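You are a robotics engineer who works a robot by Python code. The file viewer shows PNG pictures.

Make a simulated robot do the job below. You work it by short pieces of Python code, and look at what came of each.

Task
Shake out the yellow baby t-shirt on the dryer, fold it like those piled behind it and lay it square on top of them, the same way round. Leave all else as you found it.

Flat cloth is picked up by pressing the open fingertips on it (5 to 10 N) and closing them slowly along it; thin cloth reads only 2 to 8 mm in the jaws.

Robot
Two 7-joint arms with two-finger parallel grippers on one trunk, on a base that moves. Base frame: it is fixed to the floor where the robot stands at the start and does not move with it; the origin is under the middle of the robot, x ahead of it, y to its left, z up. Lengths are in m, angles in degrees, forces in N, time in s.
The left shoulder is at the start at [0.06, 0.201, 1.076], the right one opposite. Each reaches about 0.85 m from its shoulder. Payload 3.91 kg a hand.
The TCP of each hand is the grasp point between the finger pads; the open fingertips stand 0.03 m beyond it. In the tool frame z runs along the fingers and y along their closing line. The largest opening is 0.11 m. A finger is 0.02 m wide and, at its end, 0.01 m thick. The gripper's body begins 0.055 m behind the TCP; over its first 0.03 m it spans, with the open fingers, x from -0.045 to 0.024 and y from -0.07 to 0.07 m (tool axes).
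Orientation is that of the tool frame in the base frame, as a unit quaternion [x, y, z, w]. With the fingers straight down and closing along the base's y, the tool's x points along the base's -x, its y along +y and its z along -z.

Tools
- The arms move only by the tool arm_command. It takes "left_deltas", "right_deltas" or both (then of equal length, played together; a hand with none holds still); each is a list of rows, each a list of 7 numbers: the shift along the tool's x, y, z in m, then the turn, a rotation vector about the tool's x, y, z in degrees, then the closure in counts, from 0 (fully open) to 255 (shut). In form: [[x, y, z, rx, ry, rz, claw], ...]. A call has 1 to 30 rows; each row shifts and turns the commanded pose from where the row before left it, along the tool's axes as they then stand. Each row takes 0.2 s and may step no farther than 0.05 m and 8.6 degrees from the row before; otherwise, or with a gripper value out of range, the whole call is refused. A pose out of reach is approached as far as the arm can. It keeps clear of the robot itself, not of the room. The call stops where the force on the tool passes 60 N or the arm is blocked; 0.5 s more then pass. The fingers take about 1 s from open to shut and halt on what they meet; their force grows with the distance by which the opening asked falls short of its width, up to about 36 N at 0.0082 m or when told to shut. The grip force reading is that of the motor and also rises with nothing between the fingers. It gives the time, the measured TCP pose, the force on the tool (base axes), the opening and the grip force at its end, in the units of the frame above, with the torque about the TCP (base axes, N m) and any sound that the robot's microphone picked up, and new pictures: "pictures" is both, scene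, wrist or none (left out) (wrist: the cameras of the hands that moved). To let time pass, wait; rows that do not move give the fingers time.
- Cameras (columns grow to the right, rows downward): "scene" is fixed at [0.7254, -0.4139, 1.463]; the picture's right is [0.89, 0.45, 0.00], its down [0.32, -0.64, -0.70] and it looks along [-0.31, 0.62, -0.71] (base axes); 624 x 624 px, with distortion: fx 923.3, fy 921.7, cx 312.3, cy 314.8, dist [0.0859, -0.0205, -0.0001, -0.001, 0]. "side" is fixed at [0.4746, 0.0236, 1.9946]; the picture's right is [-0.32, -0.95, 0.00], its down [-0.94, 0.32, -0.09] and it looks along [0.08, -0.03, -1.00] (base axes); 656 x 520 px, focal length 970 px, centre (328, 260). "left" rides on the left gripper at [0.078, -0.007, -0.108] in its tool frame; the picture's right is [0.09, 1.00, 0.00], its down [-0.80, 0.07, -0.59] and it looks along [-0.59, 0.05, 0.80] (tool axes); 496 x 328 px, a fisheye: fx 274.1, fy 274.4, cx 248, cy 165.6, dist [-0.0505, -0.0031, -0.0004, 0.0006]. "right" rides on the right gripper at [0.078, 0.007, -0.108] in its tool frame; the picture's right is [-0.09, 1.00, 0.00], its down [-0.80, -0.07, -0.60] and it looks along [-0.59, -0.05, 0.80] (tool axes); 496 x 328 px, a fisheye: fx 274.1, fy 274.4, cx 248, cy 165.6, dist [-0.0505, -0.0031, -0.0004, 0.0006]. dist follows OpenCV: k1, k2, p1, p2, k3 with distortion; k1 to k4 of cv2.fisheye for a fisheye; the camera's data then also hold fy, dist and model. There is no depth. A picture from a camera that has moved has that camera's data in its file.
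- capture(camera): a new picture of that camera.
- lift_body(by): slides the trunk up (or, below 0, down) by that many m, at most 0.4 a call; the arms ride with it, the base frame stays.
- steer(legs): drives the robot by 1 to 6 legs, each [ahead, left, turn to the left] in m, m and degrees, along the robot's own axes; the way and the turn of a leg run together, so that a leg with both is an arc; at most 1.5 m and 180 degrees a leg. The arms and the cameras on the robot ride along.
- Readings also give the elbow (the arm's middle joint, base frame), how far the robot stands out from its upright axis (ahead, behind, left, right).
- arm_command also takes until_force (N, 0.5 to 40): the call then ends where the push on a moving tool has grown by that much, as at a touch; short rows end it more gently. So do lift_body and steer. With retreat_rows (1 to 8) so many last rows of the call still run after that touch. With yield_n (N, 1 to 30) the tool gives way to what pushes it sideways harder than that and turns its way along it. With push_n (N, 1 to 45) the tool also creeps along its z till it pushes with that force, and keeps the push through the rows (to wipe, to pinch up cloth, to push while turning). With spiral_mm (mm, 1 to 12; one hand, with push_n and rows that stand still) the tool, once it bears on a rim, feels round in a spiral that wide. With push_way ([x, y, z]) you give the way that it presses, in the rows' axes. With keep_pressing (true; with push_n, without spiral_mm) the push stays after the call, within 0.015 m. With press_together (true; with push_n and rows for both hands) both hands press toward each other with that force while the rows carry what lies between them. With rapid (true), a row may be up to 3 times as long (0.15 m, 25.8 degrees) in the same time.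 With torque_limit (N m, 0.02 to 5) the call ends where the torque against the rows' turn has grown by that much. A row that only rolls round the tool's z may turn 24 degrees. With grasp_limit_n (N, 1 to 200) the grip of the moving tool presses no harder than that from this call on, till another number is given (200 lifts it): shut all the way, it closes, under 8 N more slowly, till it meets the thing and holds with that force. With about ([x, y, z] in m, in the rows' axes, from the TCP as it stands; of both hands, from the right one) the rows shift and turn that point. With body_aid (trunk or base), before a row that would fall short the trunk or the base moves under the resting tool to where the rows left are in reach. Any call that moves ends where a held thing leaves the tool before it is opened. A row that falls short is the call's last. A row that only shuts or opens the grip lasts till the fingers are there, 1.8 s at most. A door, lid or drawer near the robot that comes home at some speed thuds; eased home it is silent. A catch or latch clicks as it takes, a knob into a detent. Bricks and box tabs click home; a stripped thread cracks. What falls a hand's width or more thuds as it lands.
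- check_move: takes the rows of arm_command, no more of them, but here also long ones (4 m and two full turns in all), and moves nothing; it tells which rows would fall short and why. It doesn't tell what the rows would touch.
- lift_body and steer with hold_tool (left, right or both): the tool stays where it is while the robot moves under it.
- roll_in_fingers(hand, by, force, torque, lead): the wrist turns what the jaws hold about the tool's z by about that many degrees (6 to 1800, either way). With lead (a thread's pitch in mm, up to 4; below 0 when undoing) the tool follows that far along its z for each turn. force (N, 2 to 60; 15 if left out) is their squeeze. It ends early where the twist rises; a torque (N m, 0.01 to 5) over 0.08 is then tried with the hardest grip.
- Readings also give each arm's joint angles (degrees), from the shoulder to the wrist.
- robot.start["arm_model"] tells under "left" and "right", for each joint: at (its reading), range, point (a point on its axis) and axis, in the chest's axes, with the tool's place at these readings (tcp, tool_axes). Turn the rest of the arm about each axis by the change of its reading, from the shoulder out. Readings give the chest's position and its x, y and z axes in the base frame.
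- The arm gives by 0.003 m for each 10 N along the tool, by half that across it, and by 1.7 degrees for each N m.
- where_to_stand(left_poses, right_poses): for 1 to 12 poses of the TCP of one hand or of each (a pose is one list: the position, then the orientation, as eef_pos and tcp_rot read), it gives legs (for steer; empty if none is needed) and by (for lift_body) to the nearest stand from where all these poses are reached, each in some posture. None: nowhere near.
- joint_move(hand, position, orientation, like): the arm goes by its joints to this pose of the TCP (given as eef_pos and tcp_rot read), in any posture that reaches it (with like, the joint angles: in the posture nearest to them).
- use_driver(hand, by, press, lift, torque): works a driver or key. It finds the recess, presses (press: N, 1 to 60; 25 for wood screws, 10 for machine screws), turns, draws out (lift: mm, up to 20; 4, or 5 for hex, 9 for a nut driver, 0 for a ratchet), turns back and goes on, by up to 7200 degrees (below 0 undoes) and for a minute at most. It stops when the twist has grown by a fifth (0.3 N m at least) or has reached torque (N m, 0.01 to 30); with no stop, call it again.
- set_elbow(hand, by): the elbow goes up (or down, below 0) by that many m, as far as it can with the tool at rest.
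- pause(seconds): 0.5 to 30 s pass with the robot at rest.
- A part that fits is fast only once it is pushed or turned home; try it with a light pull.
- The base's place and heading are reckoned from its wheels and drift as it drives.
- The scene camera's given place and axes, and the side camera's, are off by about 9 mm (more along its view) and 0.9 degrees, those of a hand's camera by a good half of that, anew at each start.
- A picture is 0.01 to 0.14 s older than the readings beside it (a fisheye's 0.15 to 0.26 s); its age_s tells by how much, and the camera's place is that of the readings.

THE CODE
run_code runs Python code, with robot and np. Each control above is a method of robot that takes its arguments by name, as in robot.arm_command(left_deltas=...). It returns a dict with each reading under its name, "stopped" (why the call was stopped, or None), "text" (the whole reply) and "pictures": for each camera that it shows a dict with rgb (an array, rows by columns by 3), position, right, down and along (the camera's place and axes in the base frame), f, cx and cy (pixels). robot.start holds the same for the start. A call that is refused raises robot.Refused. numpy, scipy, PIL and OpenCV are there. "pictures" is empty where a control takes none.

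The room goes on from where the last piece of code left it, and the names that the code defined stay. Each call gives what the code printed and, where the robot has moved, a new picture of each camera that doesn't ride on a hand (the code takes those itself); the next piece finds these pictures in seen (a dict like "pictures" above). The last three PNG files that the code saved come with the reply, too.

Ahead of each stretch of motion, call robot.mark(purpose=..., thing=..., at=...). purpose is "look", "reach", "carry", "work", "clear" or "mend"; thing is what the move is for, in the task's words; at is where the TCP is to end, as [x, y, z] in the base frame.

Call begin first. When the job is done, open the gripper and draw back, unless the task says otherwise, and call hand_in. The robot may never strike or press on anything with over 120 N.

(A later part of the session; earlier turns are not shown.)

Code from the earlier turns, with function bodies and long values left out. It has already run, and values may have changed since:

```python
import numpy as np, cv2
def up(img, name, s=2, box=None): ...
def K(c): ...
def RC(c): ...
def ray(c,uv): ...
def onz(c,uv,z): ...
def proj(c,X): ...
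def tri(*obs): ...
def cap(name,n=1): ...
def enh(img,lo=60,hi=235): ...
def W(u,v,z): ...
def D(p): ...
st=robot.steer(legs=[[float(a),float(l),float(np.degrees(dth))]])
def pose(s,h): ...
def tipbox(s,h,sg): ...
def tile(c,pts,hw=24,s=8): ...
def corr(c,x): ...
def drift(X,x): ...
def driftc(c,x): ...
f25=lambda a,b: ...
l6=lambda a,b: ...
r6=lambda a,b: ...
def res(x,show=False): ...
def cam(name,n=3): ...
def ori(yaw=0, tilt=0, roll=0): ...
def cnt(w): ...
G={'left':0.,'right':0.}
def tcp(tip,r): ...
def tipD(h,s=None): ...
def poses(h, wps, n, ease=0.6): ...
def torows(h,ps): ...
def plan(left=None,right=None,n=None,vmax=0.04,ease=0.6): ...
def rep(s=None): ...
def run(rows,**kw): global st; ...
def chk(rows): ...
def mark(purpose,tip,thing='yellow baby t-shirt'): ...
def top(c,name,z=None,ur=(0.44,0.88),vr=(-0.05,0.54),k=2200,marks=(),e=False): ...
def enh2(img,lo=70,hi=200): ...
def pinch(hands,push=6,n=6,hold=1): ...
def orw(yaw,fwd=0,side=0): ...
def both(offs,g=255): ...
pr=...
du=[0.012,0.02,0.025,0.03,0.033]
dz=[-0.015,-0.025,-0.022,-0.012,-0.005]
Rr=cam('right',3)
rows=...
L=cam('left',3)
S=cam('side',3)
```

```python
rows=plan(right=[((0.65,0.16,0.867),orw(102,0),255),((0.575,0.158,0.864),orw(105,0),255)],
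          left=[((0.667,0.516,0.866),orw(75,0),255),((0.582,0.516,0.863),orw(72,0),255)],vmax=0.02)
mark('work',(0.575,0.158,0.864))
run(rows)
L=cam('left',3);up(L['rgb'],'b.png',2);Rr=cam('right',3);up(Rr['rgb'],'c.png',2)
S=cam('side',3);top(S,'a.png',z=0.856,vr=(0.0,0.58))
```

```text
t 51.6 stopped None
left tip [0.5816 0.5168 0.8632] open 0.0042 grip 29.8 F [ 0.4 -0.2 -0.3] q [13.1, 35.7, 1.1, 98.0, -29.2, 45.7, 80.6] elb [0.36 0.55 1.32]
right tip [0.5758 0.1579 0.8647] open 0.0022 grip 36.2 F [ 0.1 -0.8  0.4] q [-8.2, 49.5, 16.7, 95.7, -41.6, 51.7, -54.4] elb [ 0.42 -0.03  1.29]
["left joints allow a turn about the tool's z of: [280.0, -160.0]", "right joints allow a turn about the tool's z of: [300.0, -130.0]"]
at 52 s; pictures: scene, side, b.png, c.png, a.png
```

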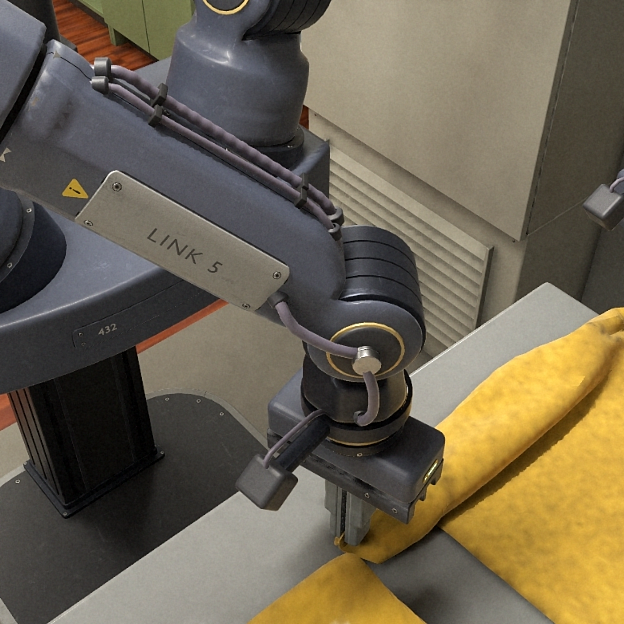

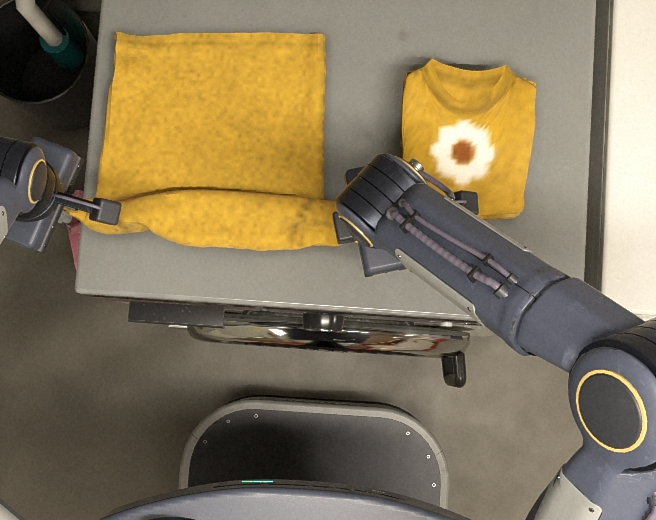

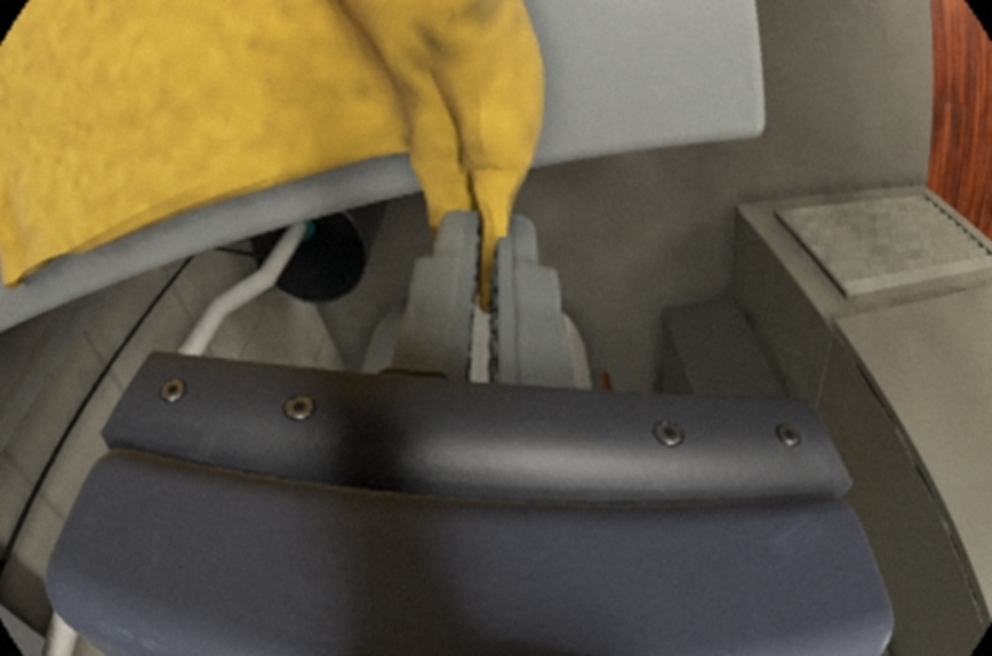

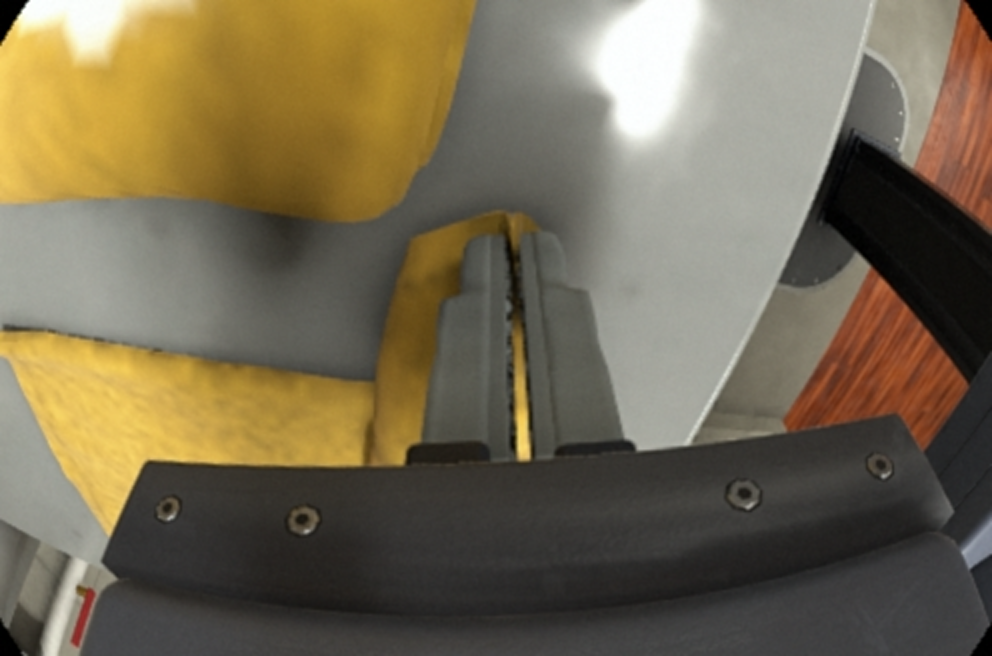

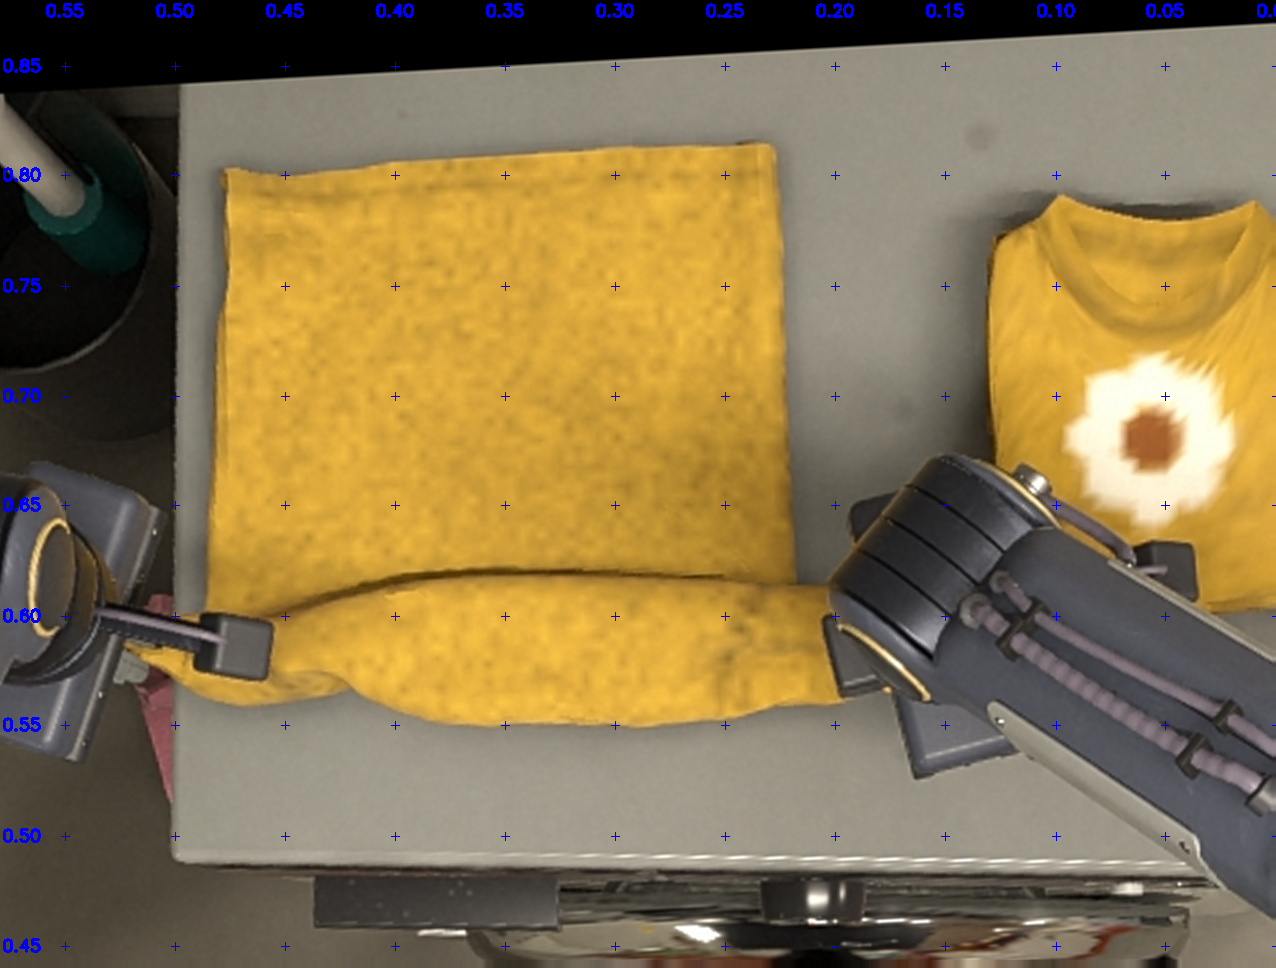

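```python
pr=[((0.56,0.15,0.915),6),((0.525,0.14,0.94),10),((0.483,0.132,0.935),10),((0.461,0.128,0.90),5),((0.467,0.128,0.872),0),((0.482,0.128,0.862),0)]
rows=plan(right=[(p,orw(102,f),255) for p,f in pr],
          left=[((p[0]+0.018,p[1]+0.361,p[2]),orw(75,f),255) for p,f in pr],vmax=0.022,ease=0.4)
chk(rows)
mark('mend',(0.482,0.128,0.862))
run(rows)
L=cam('left',3);up(L['rgb'],'b.png',2);Rr=cam('right',3);up(Rr['rgb'],'c.png',2)
S=cam('side',3);top(S,'a.png',z=0.856,vr=(0.0,0.58),ur=(0.40,0.84))
```

```text
14 rows: every row is in reach
t 55.5 stopped None
left tip [0.4997 0.4884 0.8616] open 0.0042 grip 29.6 F [-0.1 -0.   0.2] q [11.1, 27.2, -0.1, 117.2, -34.2, 36.2, 92.1] elb [0.32 0.54 1.35]
right tip [0.4819 0.1282 0.8622] open 0.0022 grip 36.1 F [-0.2 -0.1  0. ] q [-8.9, 39.3, 14.2, 117.4, -44.7, 40.8, -43.6] elb [ 0.37 -0.05  1.33]
["left joints allow a turn about the tool's z of: [290.0, -160.0]", "right joints allow a turn about the tool's z of: [310.0, -150.0]"]
at 56 s; pictures: scene, side, b.png, c.png, a.png
```

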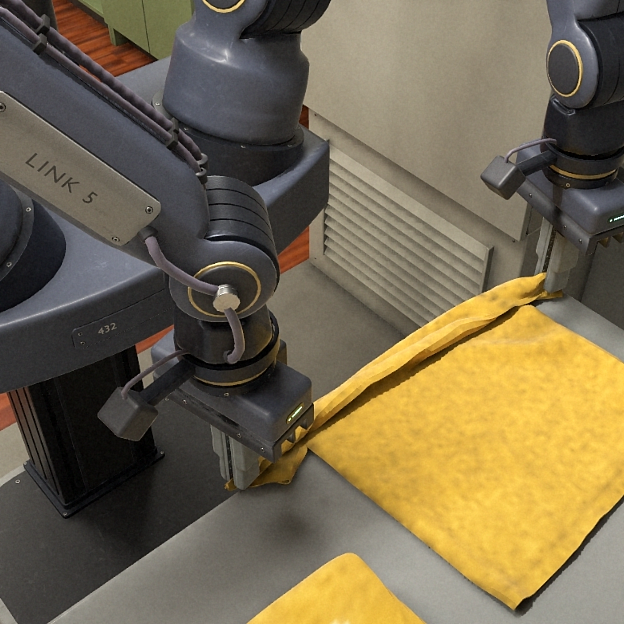

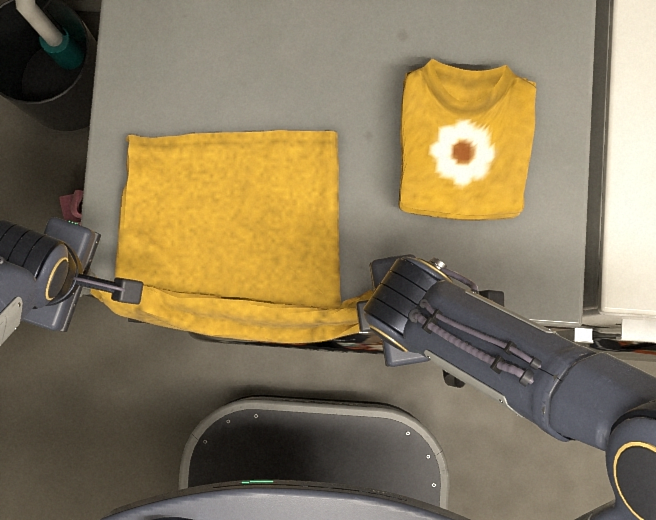

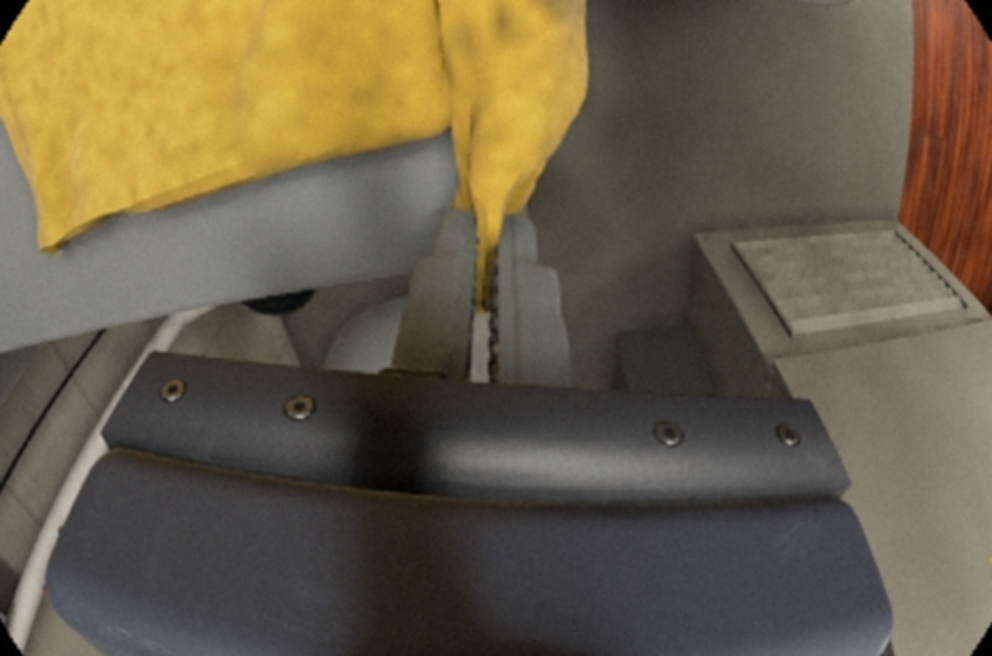

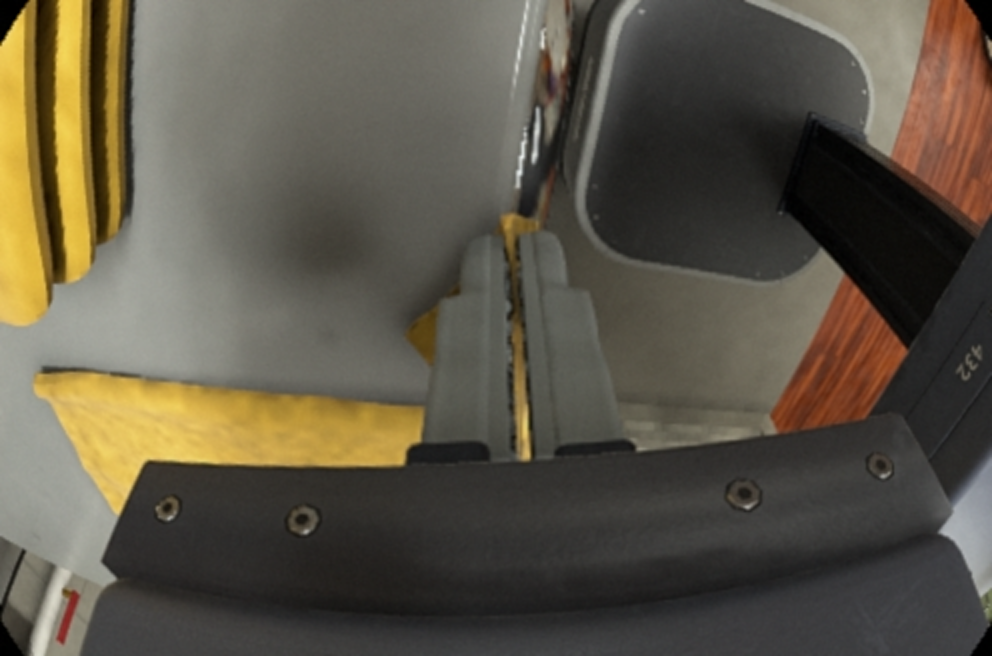

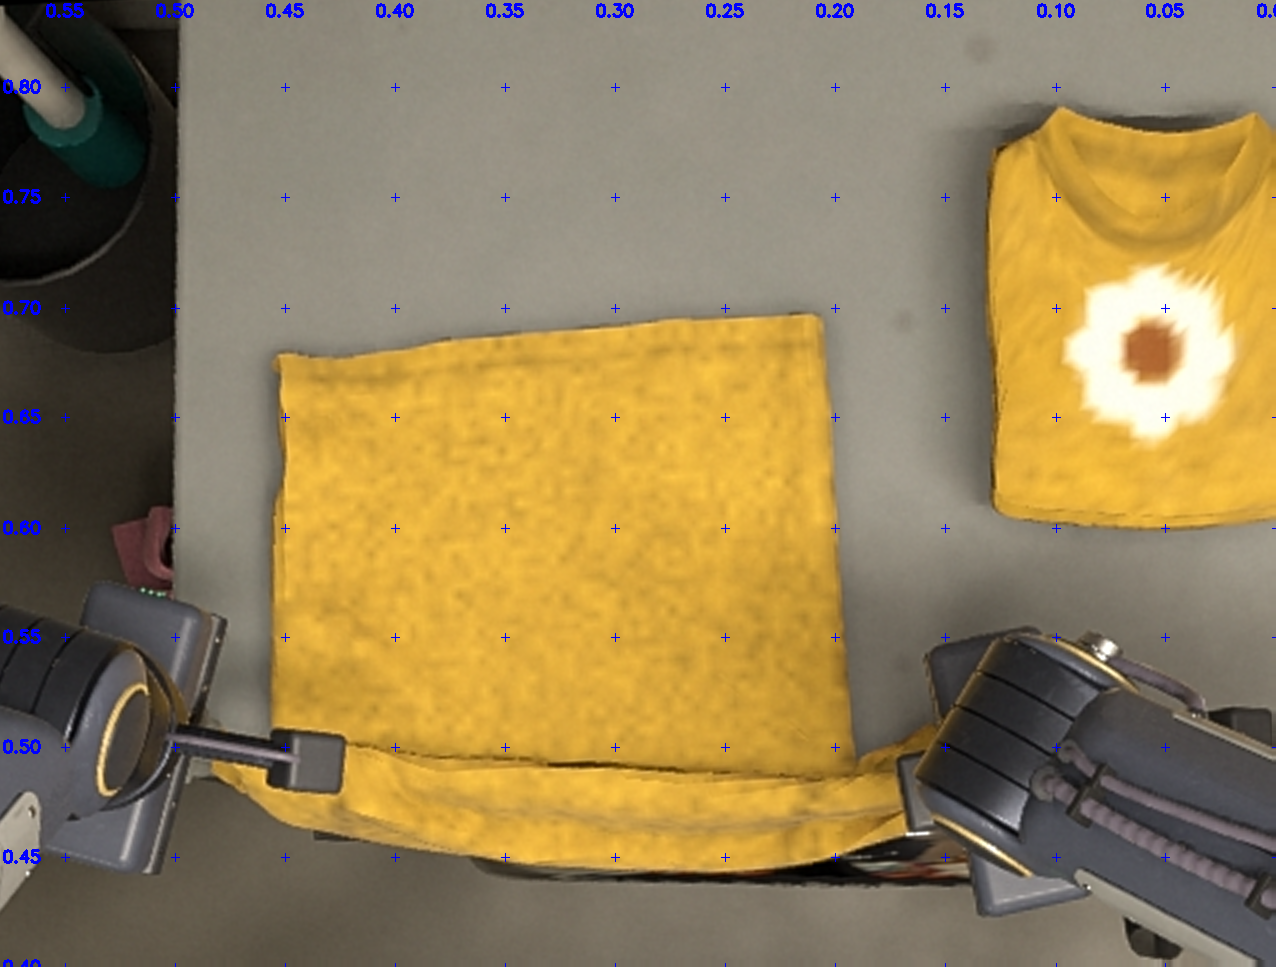

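```python
def release(hands,w=0.036):
    return run({h+'_deltas':[[0,0,0,0,0,0,float(round(cnt(w)))]] for h in hands})
mark('clear',(0.5,0.488,0.9))
release(['left'])
g=cnt(0.036)
rows=plan(left=[((0.51,0.49,0.90),orw(66,2),g),((0.59,0.47,0.915),orw(30,9),g),((0.655,0.449,0.89),orw(2,15),g)])
mark('reach',(0.663,0.448,0.853))
run(rows)
L=cam('left',3);up(L['rgb'],'b.png',2.5)
S=cam('side',3);top(S,'a.png',z=0.856,vr=(0.0,0.58),ur=(0.40,0.84))
```

```text
t 56.5 stopped None
left tip [0.4999 0.4881 0.8619] open 0.0362 grip 0.1 F [ 0.2 -0.  -0.1] q [11.1, 27.2, 0.0, 117.1, -34.1, 36.3, 92.1] elb [0.32 0.54 1.35]
right tip [0.4819 0.1282 0.8622] open 0.0022 grip 36.2 F [-0.1 -0.  -0.2] q [-8.9, 39.3, 14.2, 117.4, -44.7, 40.8, -43.5] elb [ 0.37 -0.05  1.33]
["left joints allow a turn about the tool's z of: [290.0, -160.0]"]
t 59.4 stopped None
left tip [0.6545 0.4501 0.8895] open 0.0362 grip 0.1 F [0.2 0.1 0.3] q [13.5, 37.7, 14.8, 97.4, -48.3, 38.7, 33.7] elb [0.37 0.55 1.31]
right tip [0.4818 0.1282 0.8622] open 0.0022 grip 36.2 F [-0.2 -0.4  0. ] q [-8.9, 39.2, 14.2, 117.5, -44.7, 40.8, -43.5] elb [ 0.37 -0.05  1.33]
["left joints allow a turn about the tool's z of: [220.0, -220.0]"]
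at 59 s; pictures: scene, side, b.png, a.png
```

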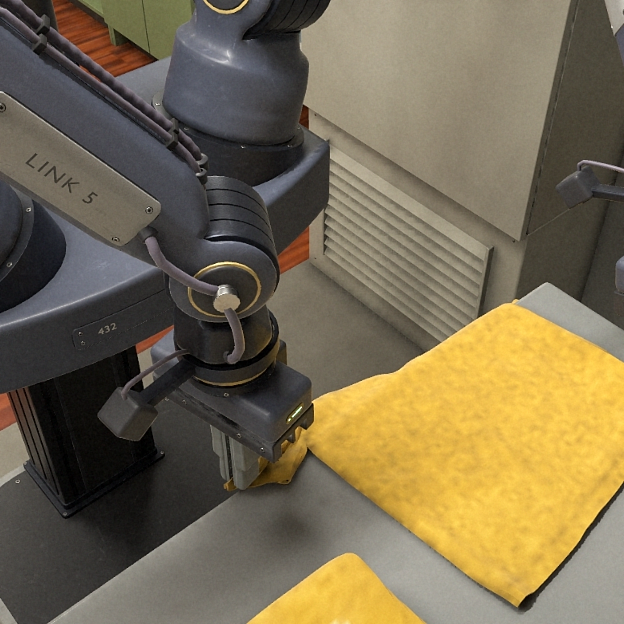

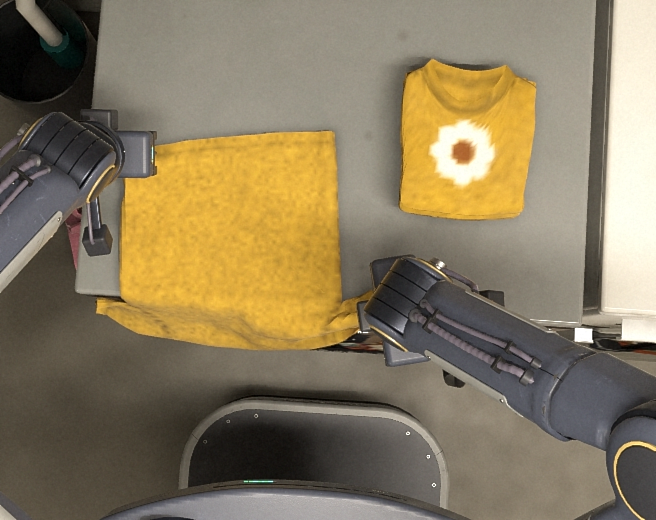

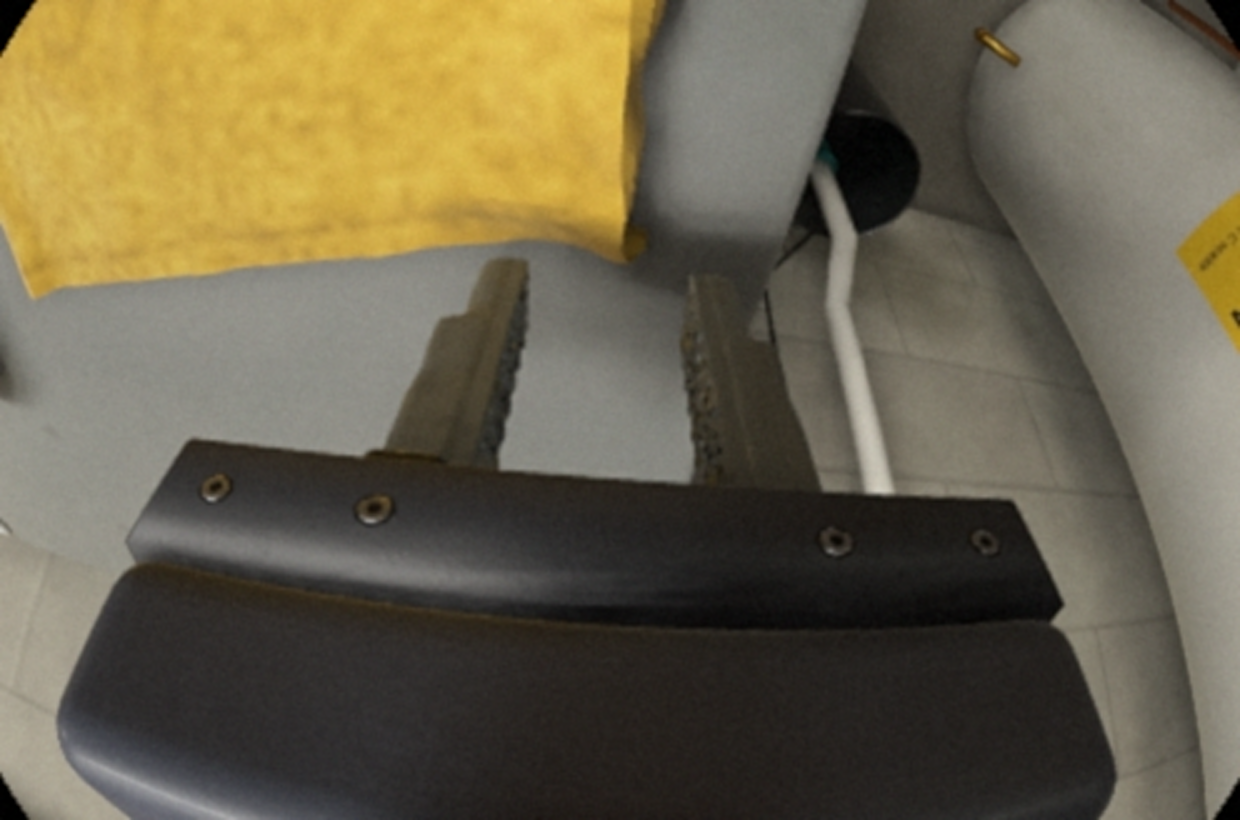

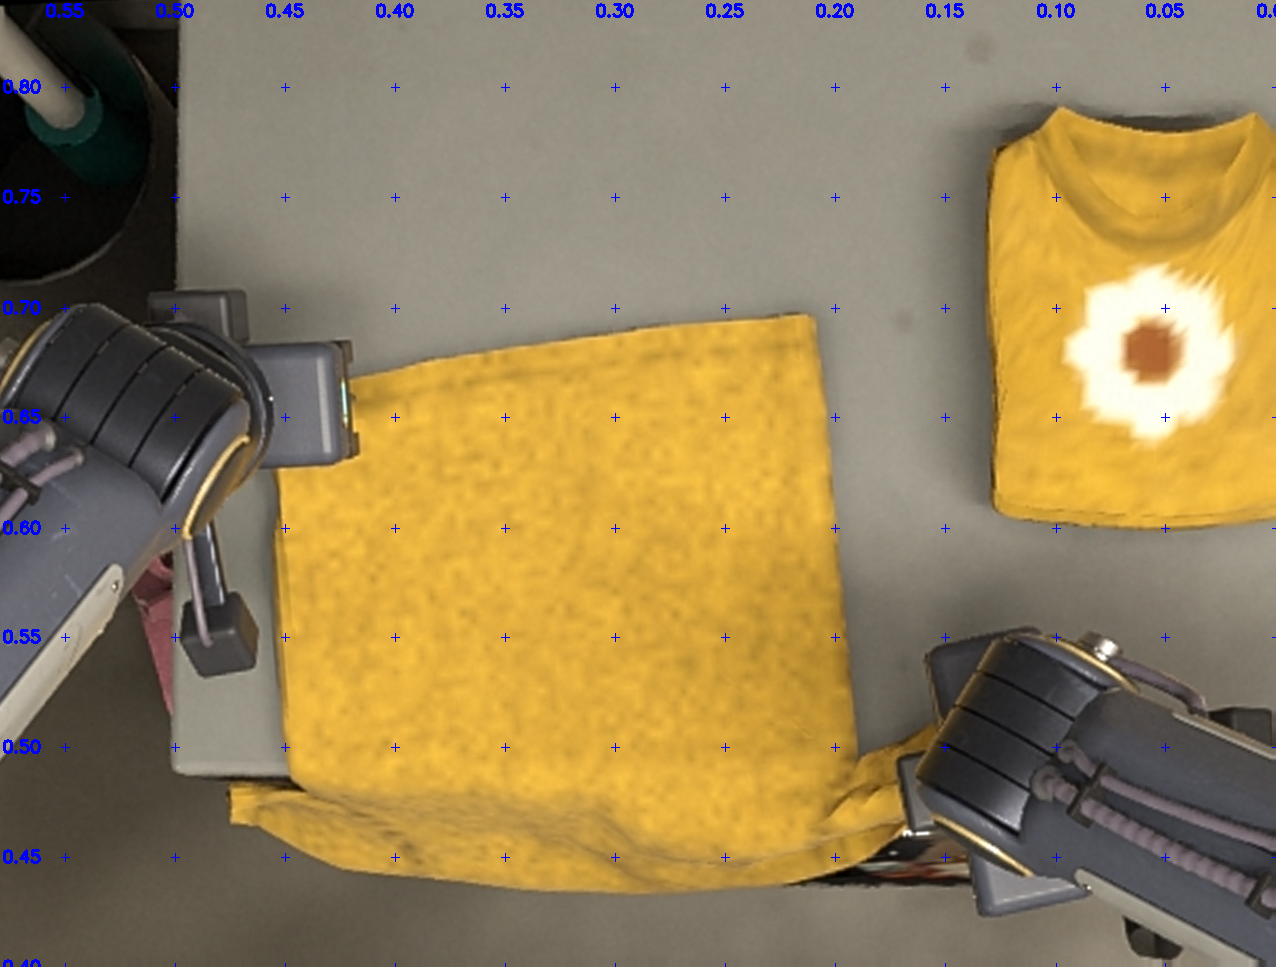

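```python
pts=D(onz(L,[f25(628,262),f25(645,240),f25(640,150),f25(530,240),f25(33,297)],0.858));print(pts)
def pinch(hands,push=6,n=6,hold=1,shift=None):
    shift=shift or {}
    rows={}
    for h in hands:
        d=pose(st,h)[1].inv().apply(W(*shift.get(h,(0,0,-0.0006))))/n
        rows[h+'_deltas']=[[0,0,0,0,0,0,G[h]]]+[[float(d[0]),float(d[1]),float(d[2]),0,0,0,float(round(g))] for g in np.linspace(G[h],255,n+1)[1:]]+[[0,0,0,0,0,0,255.]]*hold
    return run(rows,push_n=push)
cu,cv_=pts[0,0]-0.016,pts[1,1]-0.007
print(cu,cv_)
run(plan(left=[((cu,cv_,0.856),orw(3,14),G['left'])],vmax=0.018))
pinch(['left'],shift={'left':(0,-0.006,0)})
L=cam('left',3);up(L['rgb'],'b.png',2.5)
```

```text
[[0.6669 0.4564 0.858 ]
 [0.6584 0.4599 0.858 ]
 [0.6303 0.4544 0.858 ]
 [0.6626 0.4287 0.858 ]
 [0.6959 0.2151 0.858 ]]
0.6508722016373703 0.4528584670752988
t 60.3 stopped None
left tip [0.6512 0.4527 0.856 ] open 0.0362 grip 0.0 F [ 0.5 -0.1  0.2] q [13.7, 41.1, 12.2, 98.1, -50.2, 34.4, 36.0] elb [0.38 0.55 1.3 ]
right tip [0.4818 0.1281 0.8622] open 0.0022 grip 36.0 F [-0.2 -0.3  0. ] q [-8.9, 39.2, 14.2, 117.5, -44.7, 40.8, -43.5] elb [ 0.37 -0.05  1.33]
["left joints allow a turn about the tool's z of: [220.0, -220.0]"]
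t 62.2 stopped None
left tip [0.6519 0.4473 0.8543] open 0.0026 grip 35.8 F [0.4 0.7 5.8] q [12.9, 41.8, 12.0, 97.6, -50.1, 34.9, 36.7] elb [0.39 0.55 1.3 ]
right tip [0.4818 0.1281 0.862 ] open 0.0022 grip 35.7 F [-0.5 -0.4  0.1] q [-8.9, 39.3, 14.2, 117.5, -44.7, 40.8, -43.5] elb [ 0.37 -0.05  1.33]
["left joints allow a turn about the tool's z of: [220.0, -220.0]"]
at 62 s; pictures: scene, side, b.png
```

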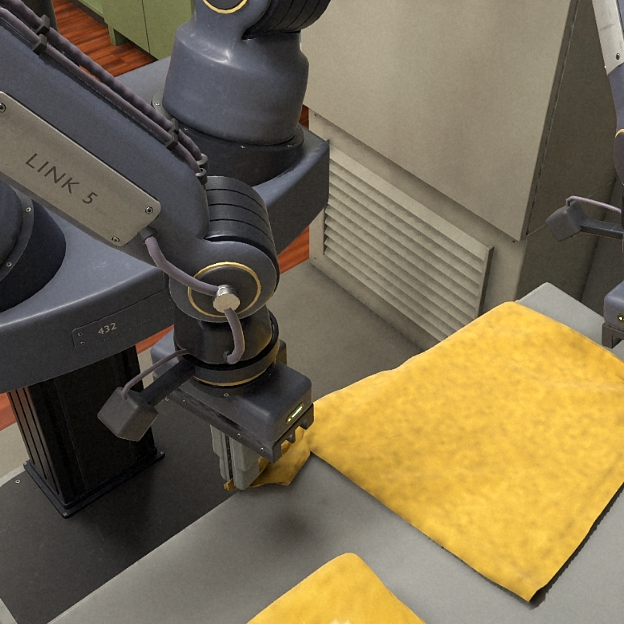

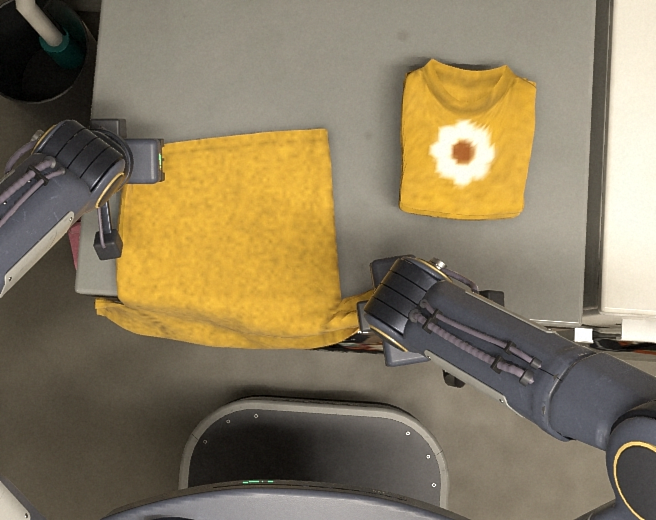

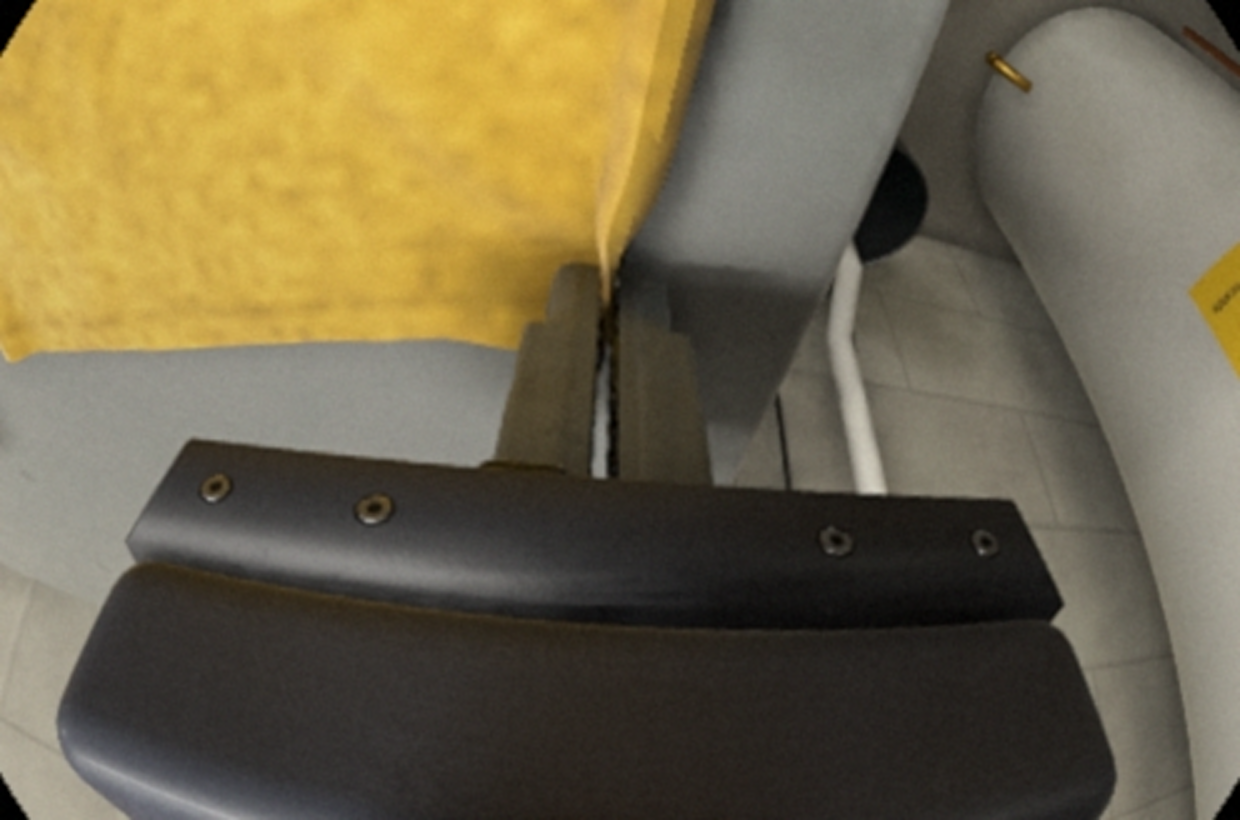

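```python
mark('clear',(0.485,0.128,0.9))
release(['right'])
rows=plan(right=[((0.492,0.135,0.90),orw(92,2),g),((0.58,0.19,0.925),orw(48,11),g),((0.668,0.222,0.89),orw(8,20),g)])
mark('reach',(0.675,0.222,0.853))
run(rows)
Rr=cam('right',3);up(Rr['rgb'],'b.png',2.5)
S=cam('side',3);top(S,'a.png',z=0.856,vr=(0.0,0.58),ur=(0.40,0.84))
```

```text
t 63.0 stopped None
left tip [0.6519 0.4473 0.8543] open 0.0026 grip 36.7 F [0.3 1.  4.9] q [12.8, 41.8, 12.0, 97.6, -50.1, 34.9, 36.7] elb [0.39 0.55 1.3 ]
right tip [0.4815 0.1278 0.862 ] open 0.0362 grip 0.1 F [-0.2 -0.3 -0.1] q [-8.9, 39.3, 14.2, 117.5, -44.7, 40.8, -43.5] elb [ 0.37 -0.05  1.33]
["right joints allow a turn about the tool's z of: [310.0, -150.0]"]
t 67.1 stopped None
left tip [0.6518 0.4472 0.8543] open 0.0026 grip 36.6 F [0.7 0.4 4.8] q [12.9, 41.7, 12.1, 97.6, -50.0, 35.0, 36.6] elb [0.39 0.55 1.3 ]
right tip [0.6682 0.2221 0.8904] open 0.0362 grip 0.0 F [-0.2 -0.8  0.2] q [-33.2, 54.0, -9.5, 86.4, -33.6, 35.4, 43.2] elb [0.39 0.08 1.31]
["right joints allow a turn about the tool's z of: [190.0, -230.0]"]
at 67 s; pictures: scene, side, b.png, a.png
```

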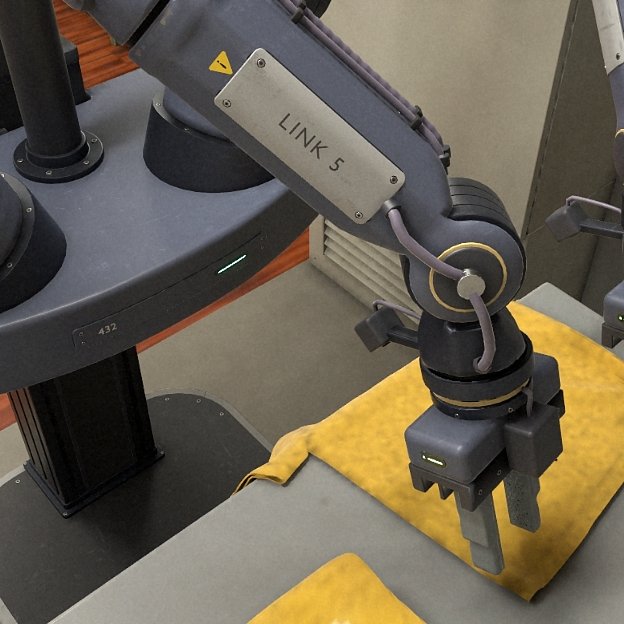

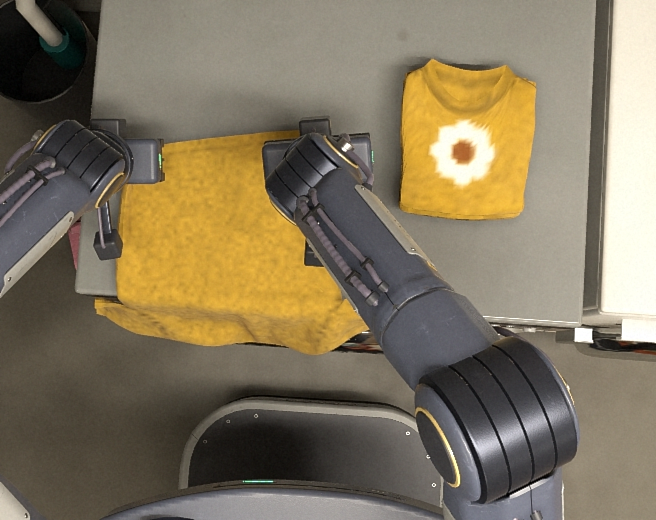

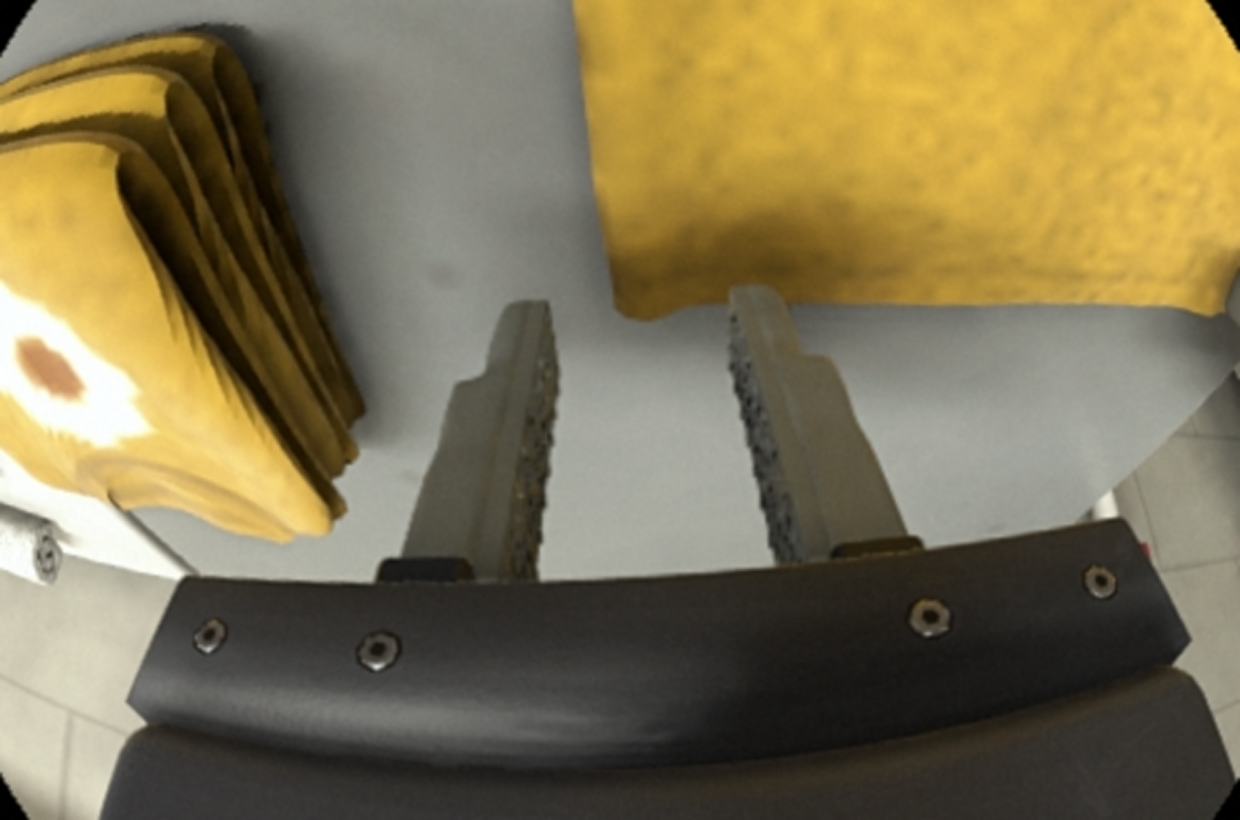

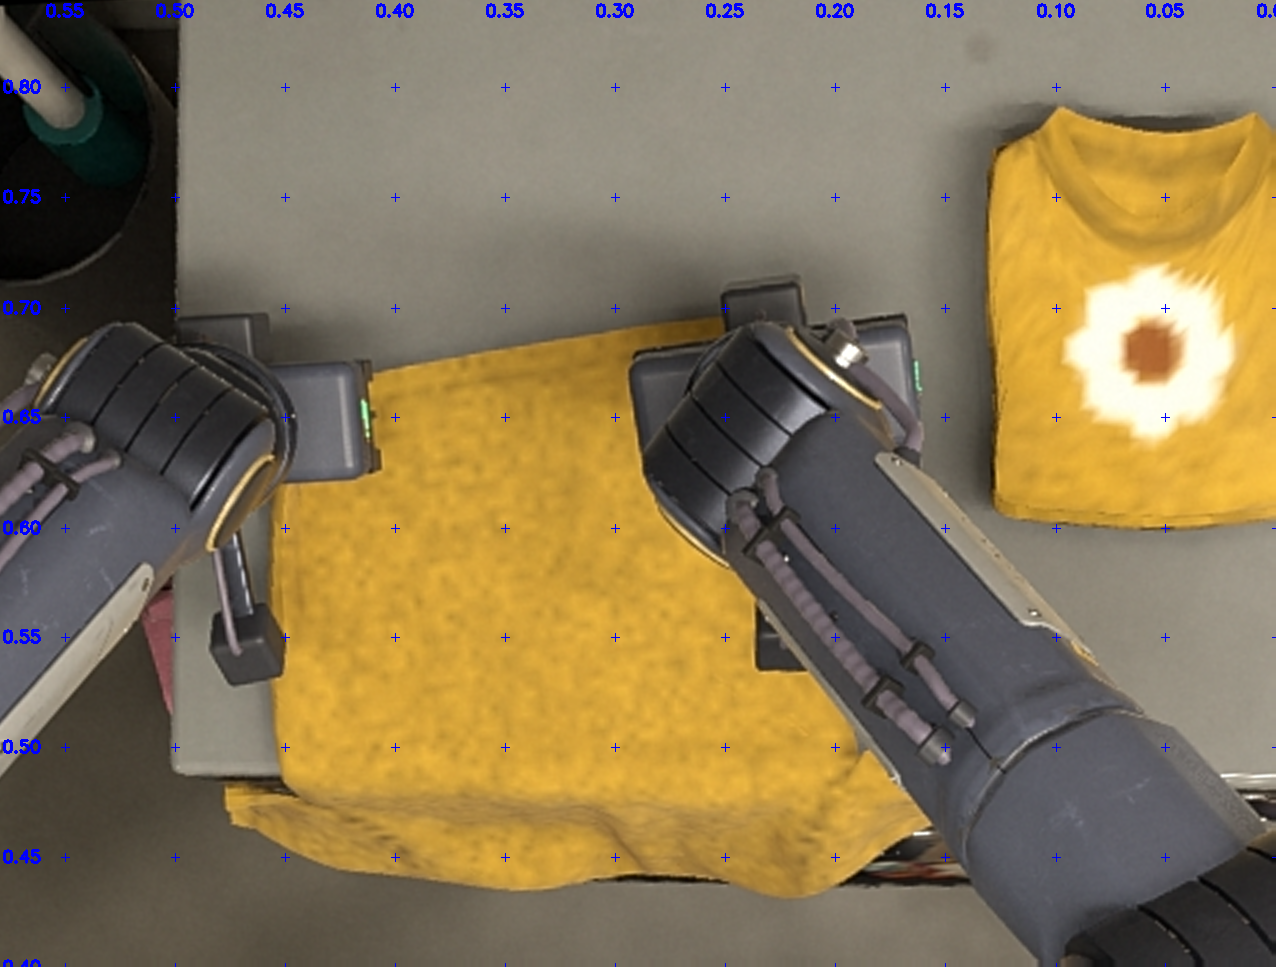

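```python
up(Rr['rgb'],'c.png',5,(0,0,170,230))
pts=D(onz(Rr,[f25(635,320),f25(614,300),f25(603,220),f25(730,303)],0.858));print(pts)
cu,cv_=pts[0,0]-0.019,pts[1,1]+0.003
print(cu,cv_)
run(plan(right=[((cu,cv_,0.857),orw(8,18),G['right'])],vmax=0.018))
pinch(['right'],shift={'right':(0,0.012,0)})
Rr=cam('right',3);up(Rr['rgb'],'b.png',2.5)
```

```text
[[0.7016 0.2225 0.858 ]
 [0.6939 0.2163 0.858 ]
 [0.6658 0.2125 0.858 ]
 [0.6925 0.2477 0.858 ]]
0.6825710746762874 0.21934035915742972
t 68.1 stopped None
left tip [0.6518 0.4472 0.8544] open 0.0026 grip 35.9 F [0.6 0.2 4. ] q [12.9, 41.7, 12.1, 97.7, -50.0, 35.0, 36.6] elb [0.39 0.55 1.3 ]
right tip [0.6824 0.2187 0.8562] open 0.0362 grip 0.1 F [-0.  -1.   1.1] q [-29.7, 59.1, -8.6, 82.3, -33.0, 34.6, 40.7] elb [0.42 0.09 1.29]
["right joints allow a turn about the tool's z of: [190.0, -230.0]"]
t 69.8 stopped None
left tip [0.6517 0.4472 0.8543] open 0.0026 grip 36.4 F [0.8 0.3 4.8] q [12.9, 41.7, 12.0, 97.6, -50.0, 35.0, 36.6] elb [0.39 0.55 1.3 ]
right tip [0.6842 0.23   0.855 ] open 0.0022 grip 36.5 F [-0.  -1.8  6.2] q [-30.3, 60.3, -8.2, 80.5, -32.6, 35.4, 41.1] elb [0.42 0.09 1.28]
["right joints allow a turn about the tool's z of: [190.0, -230.0]"]
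at 70 s; pictures: scene, side, c.png, b.png
```

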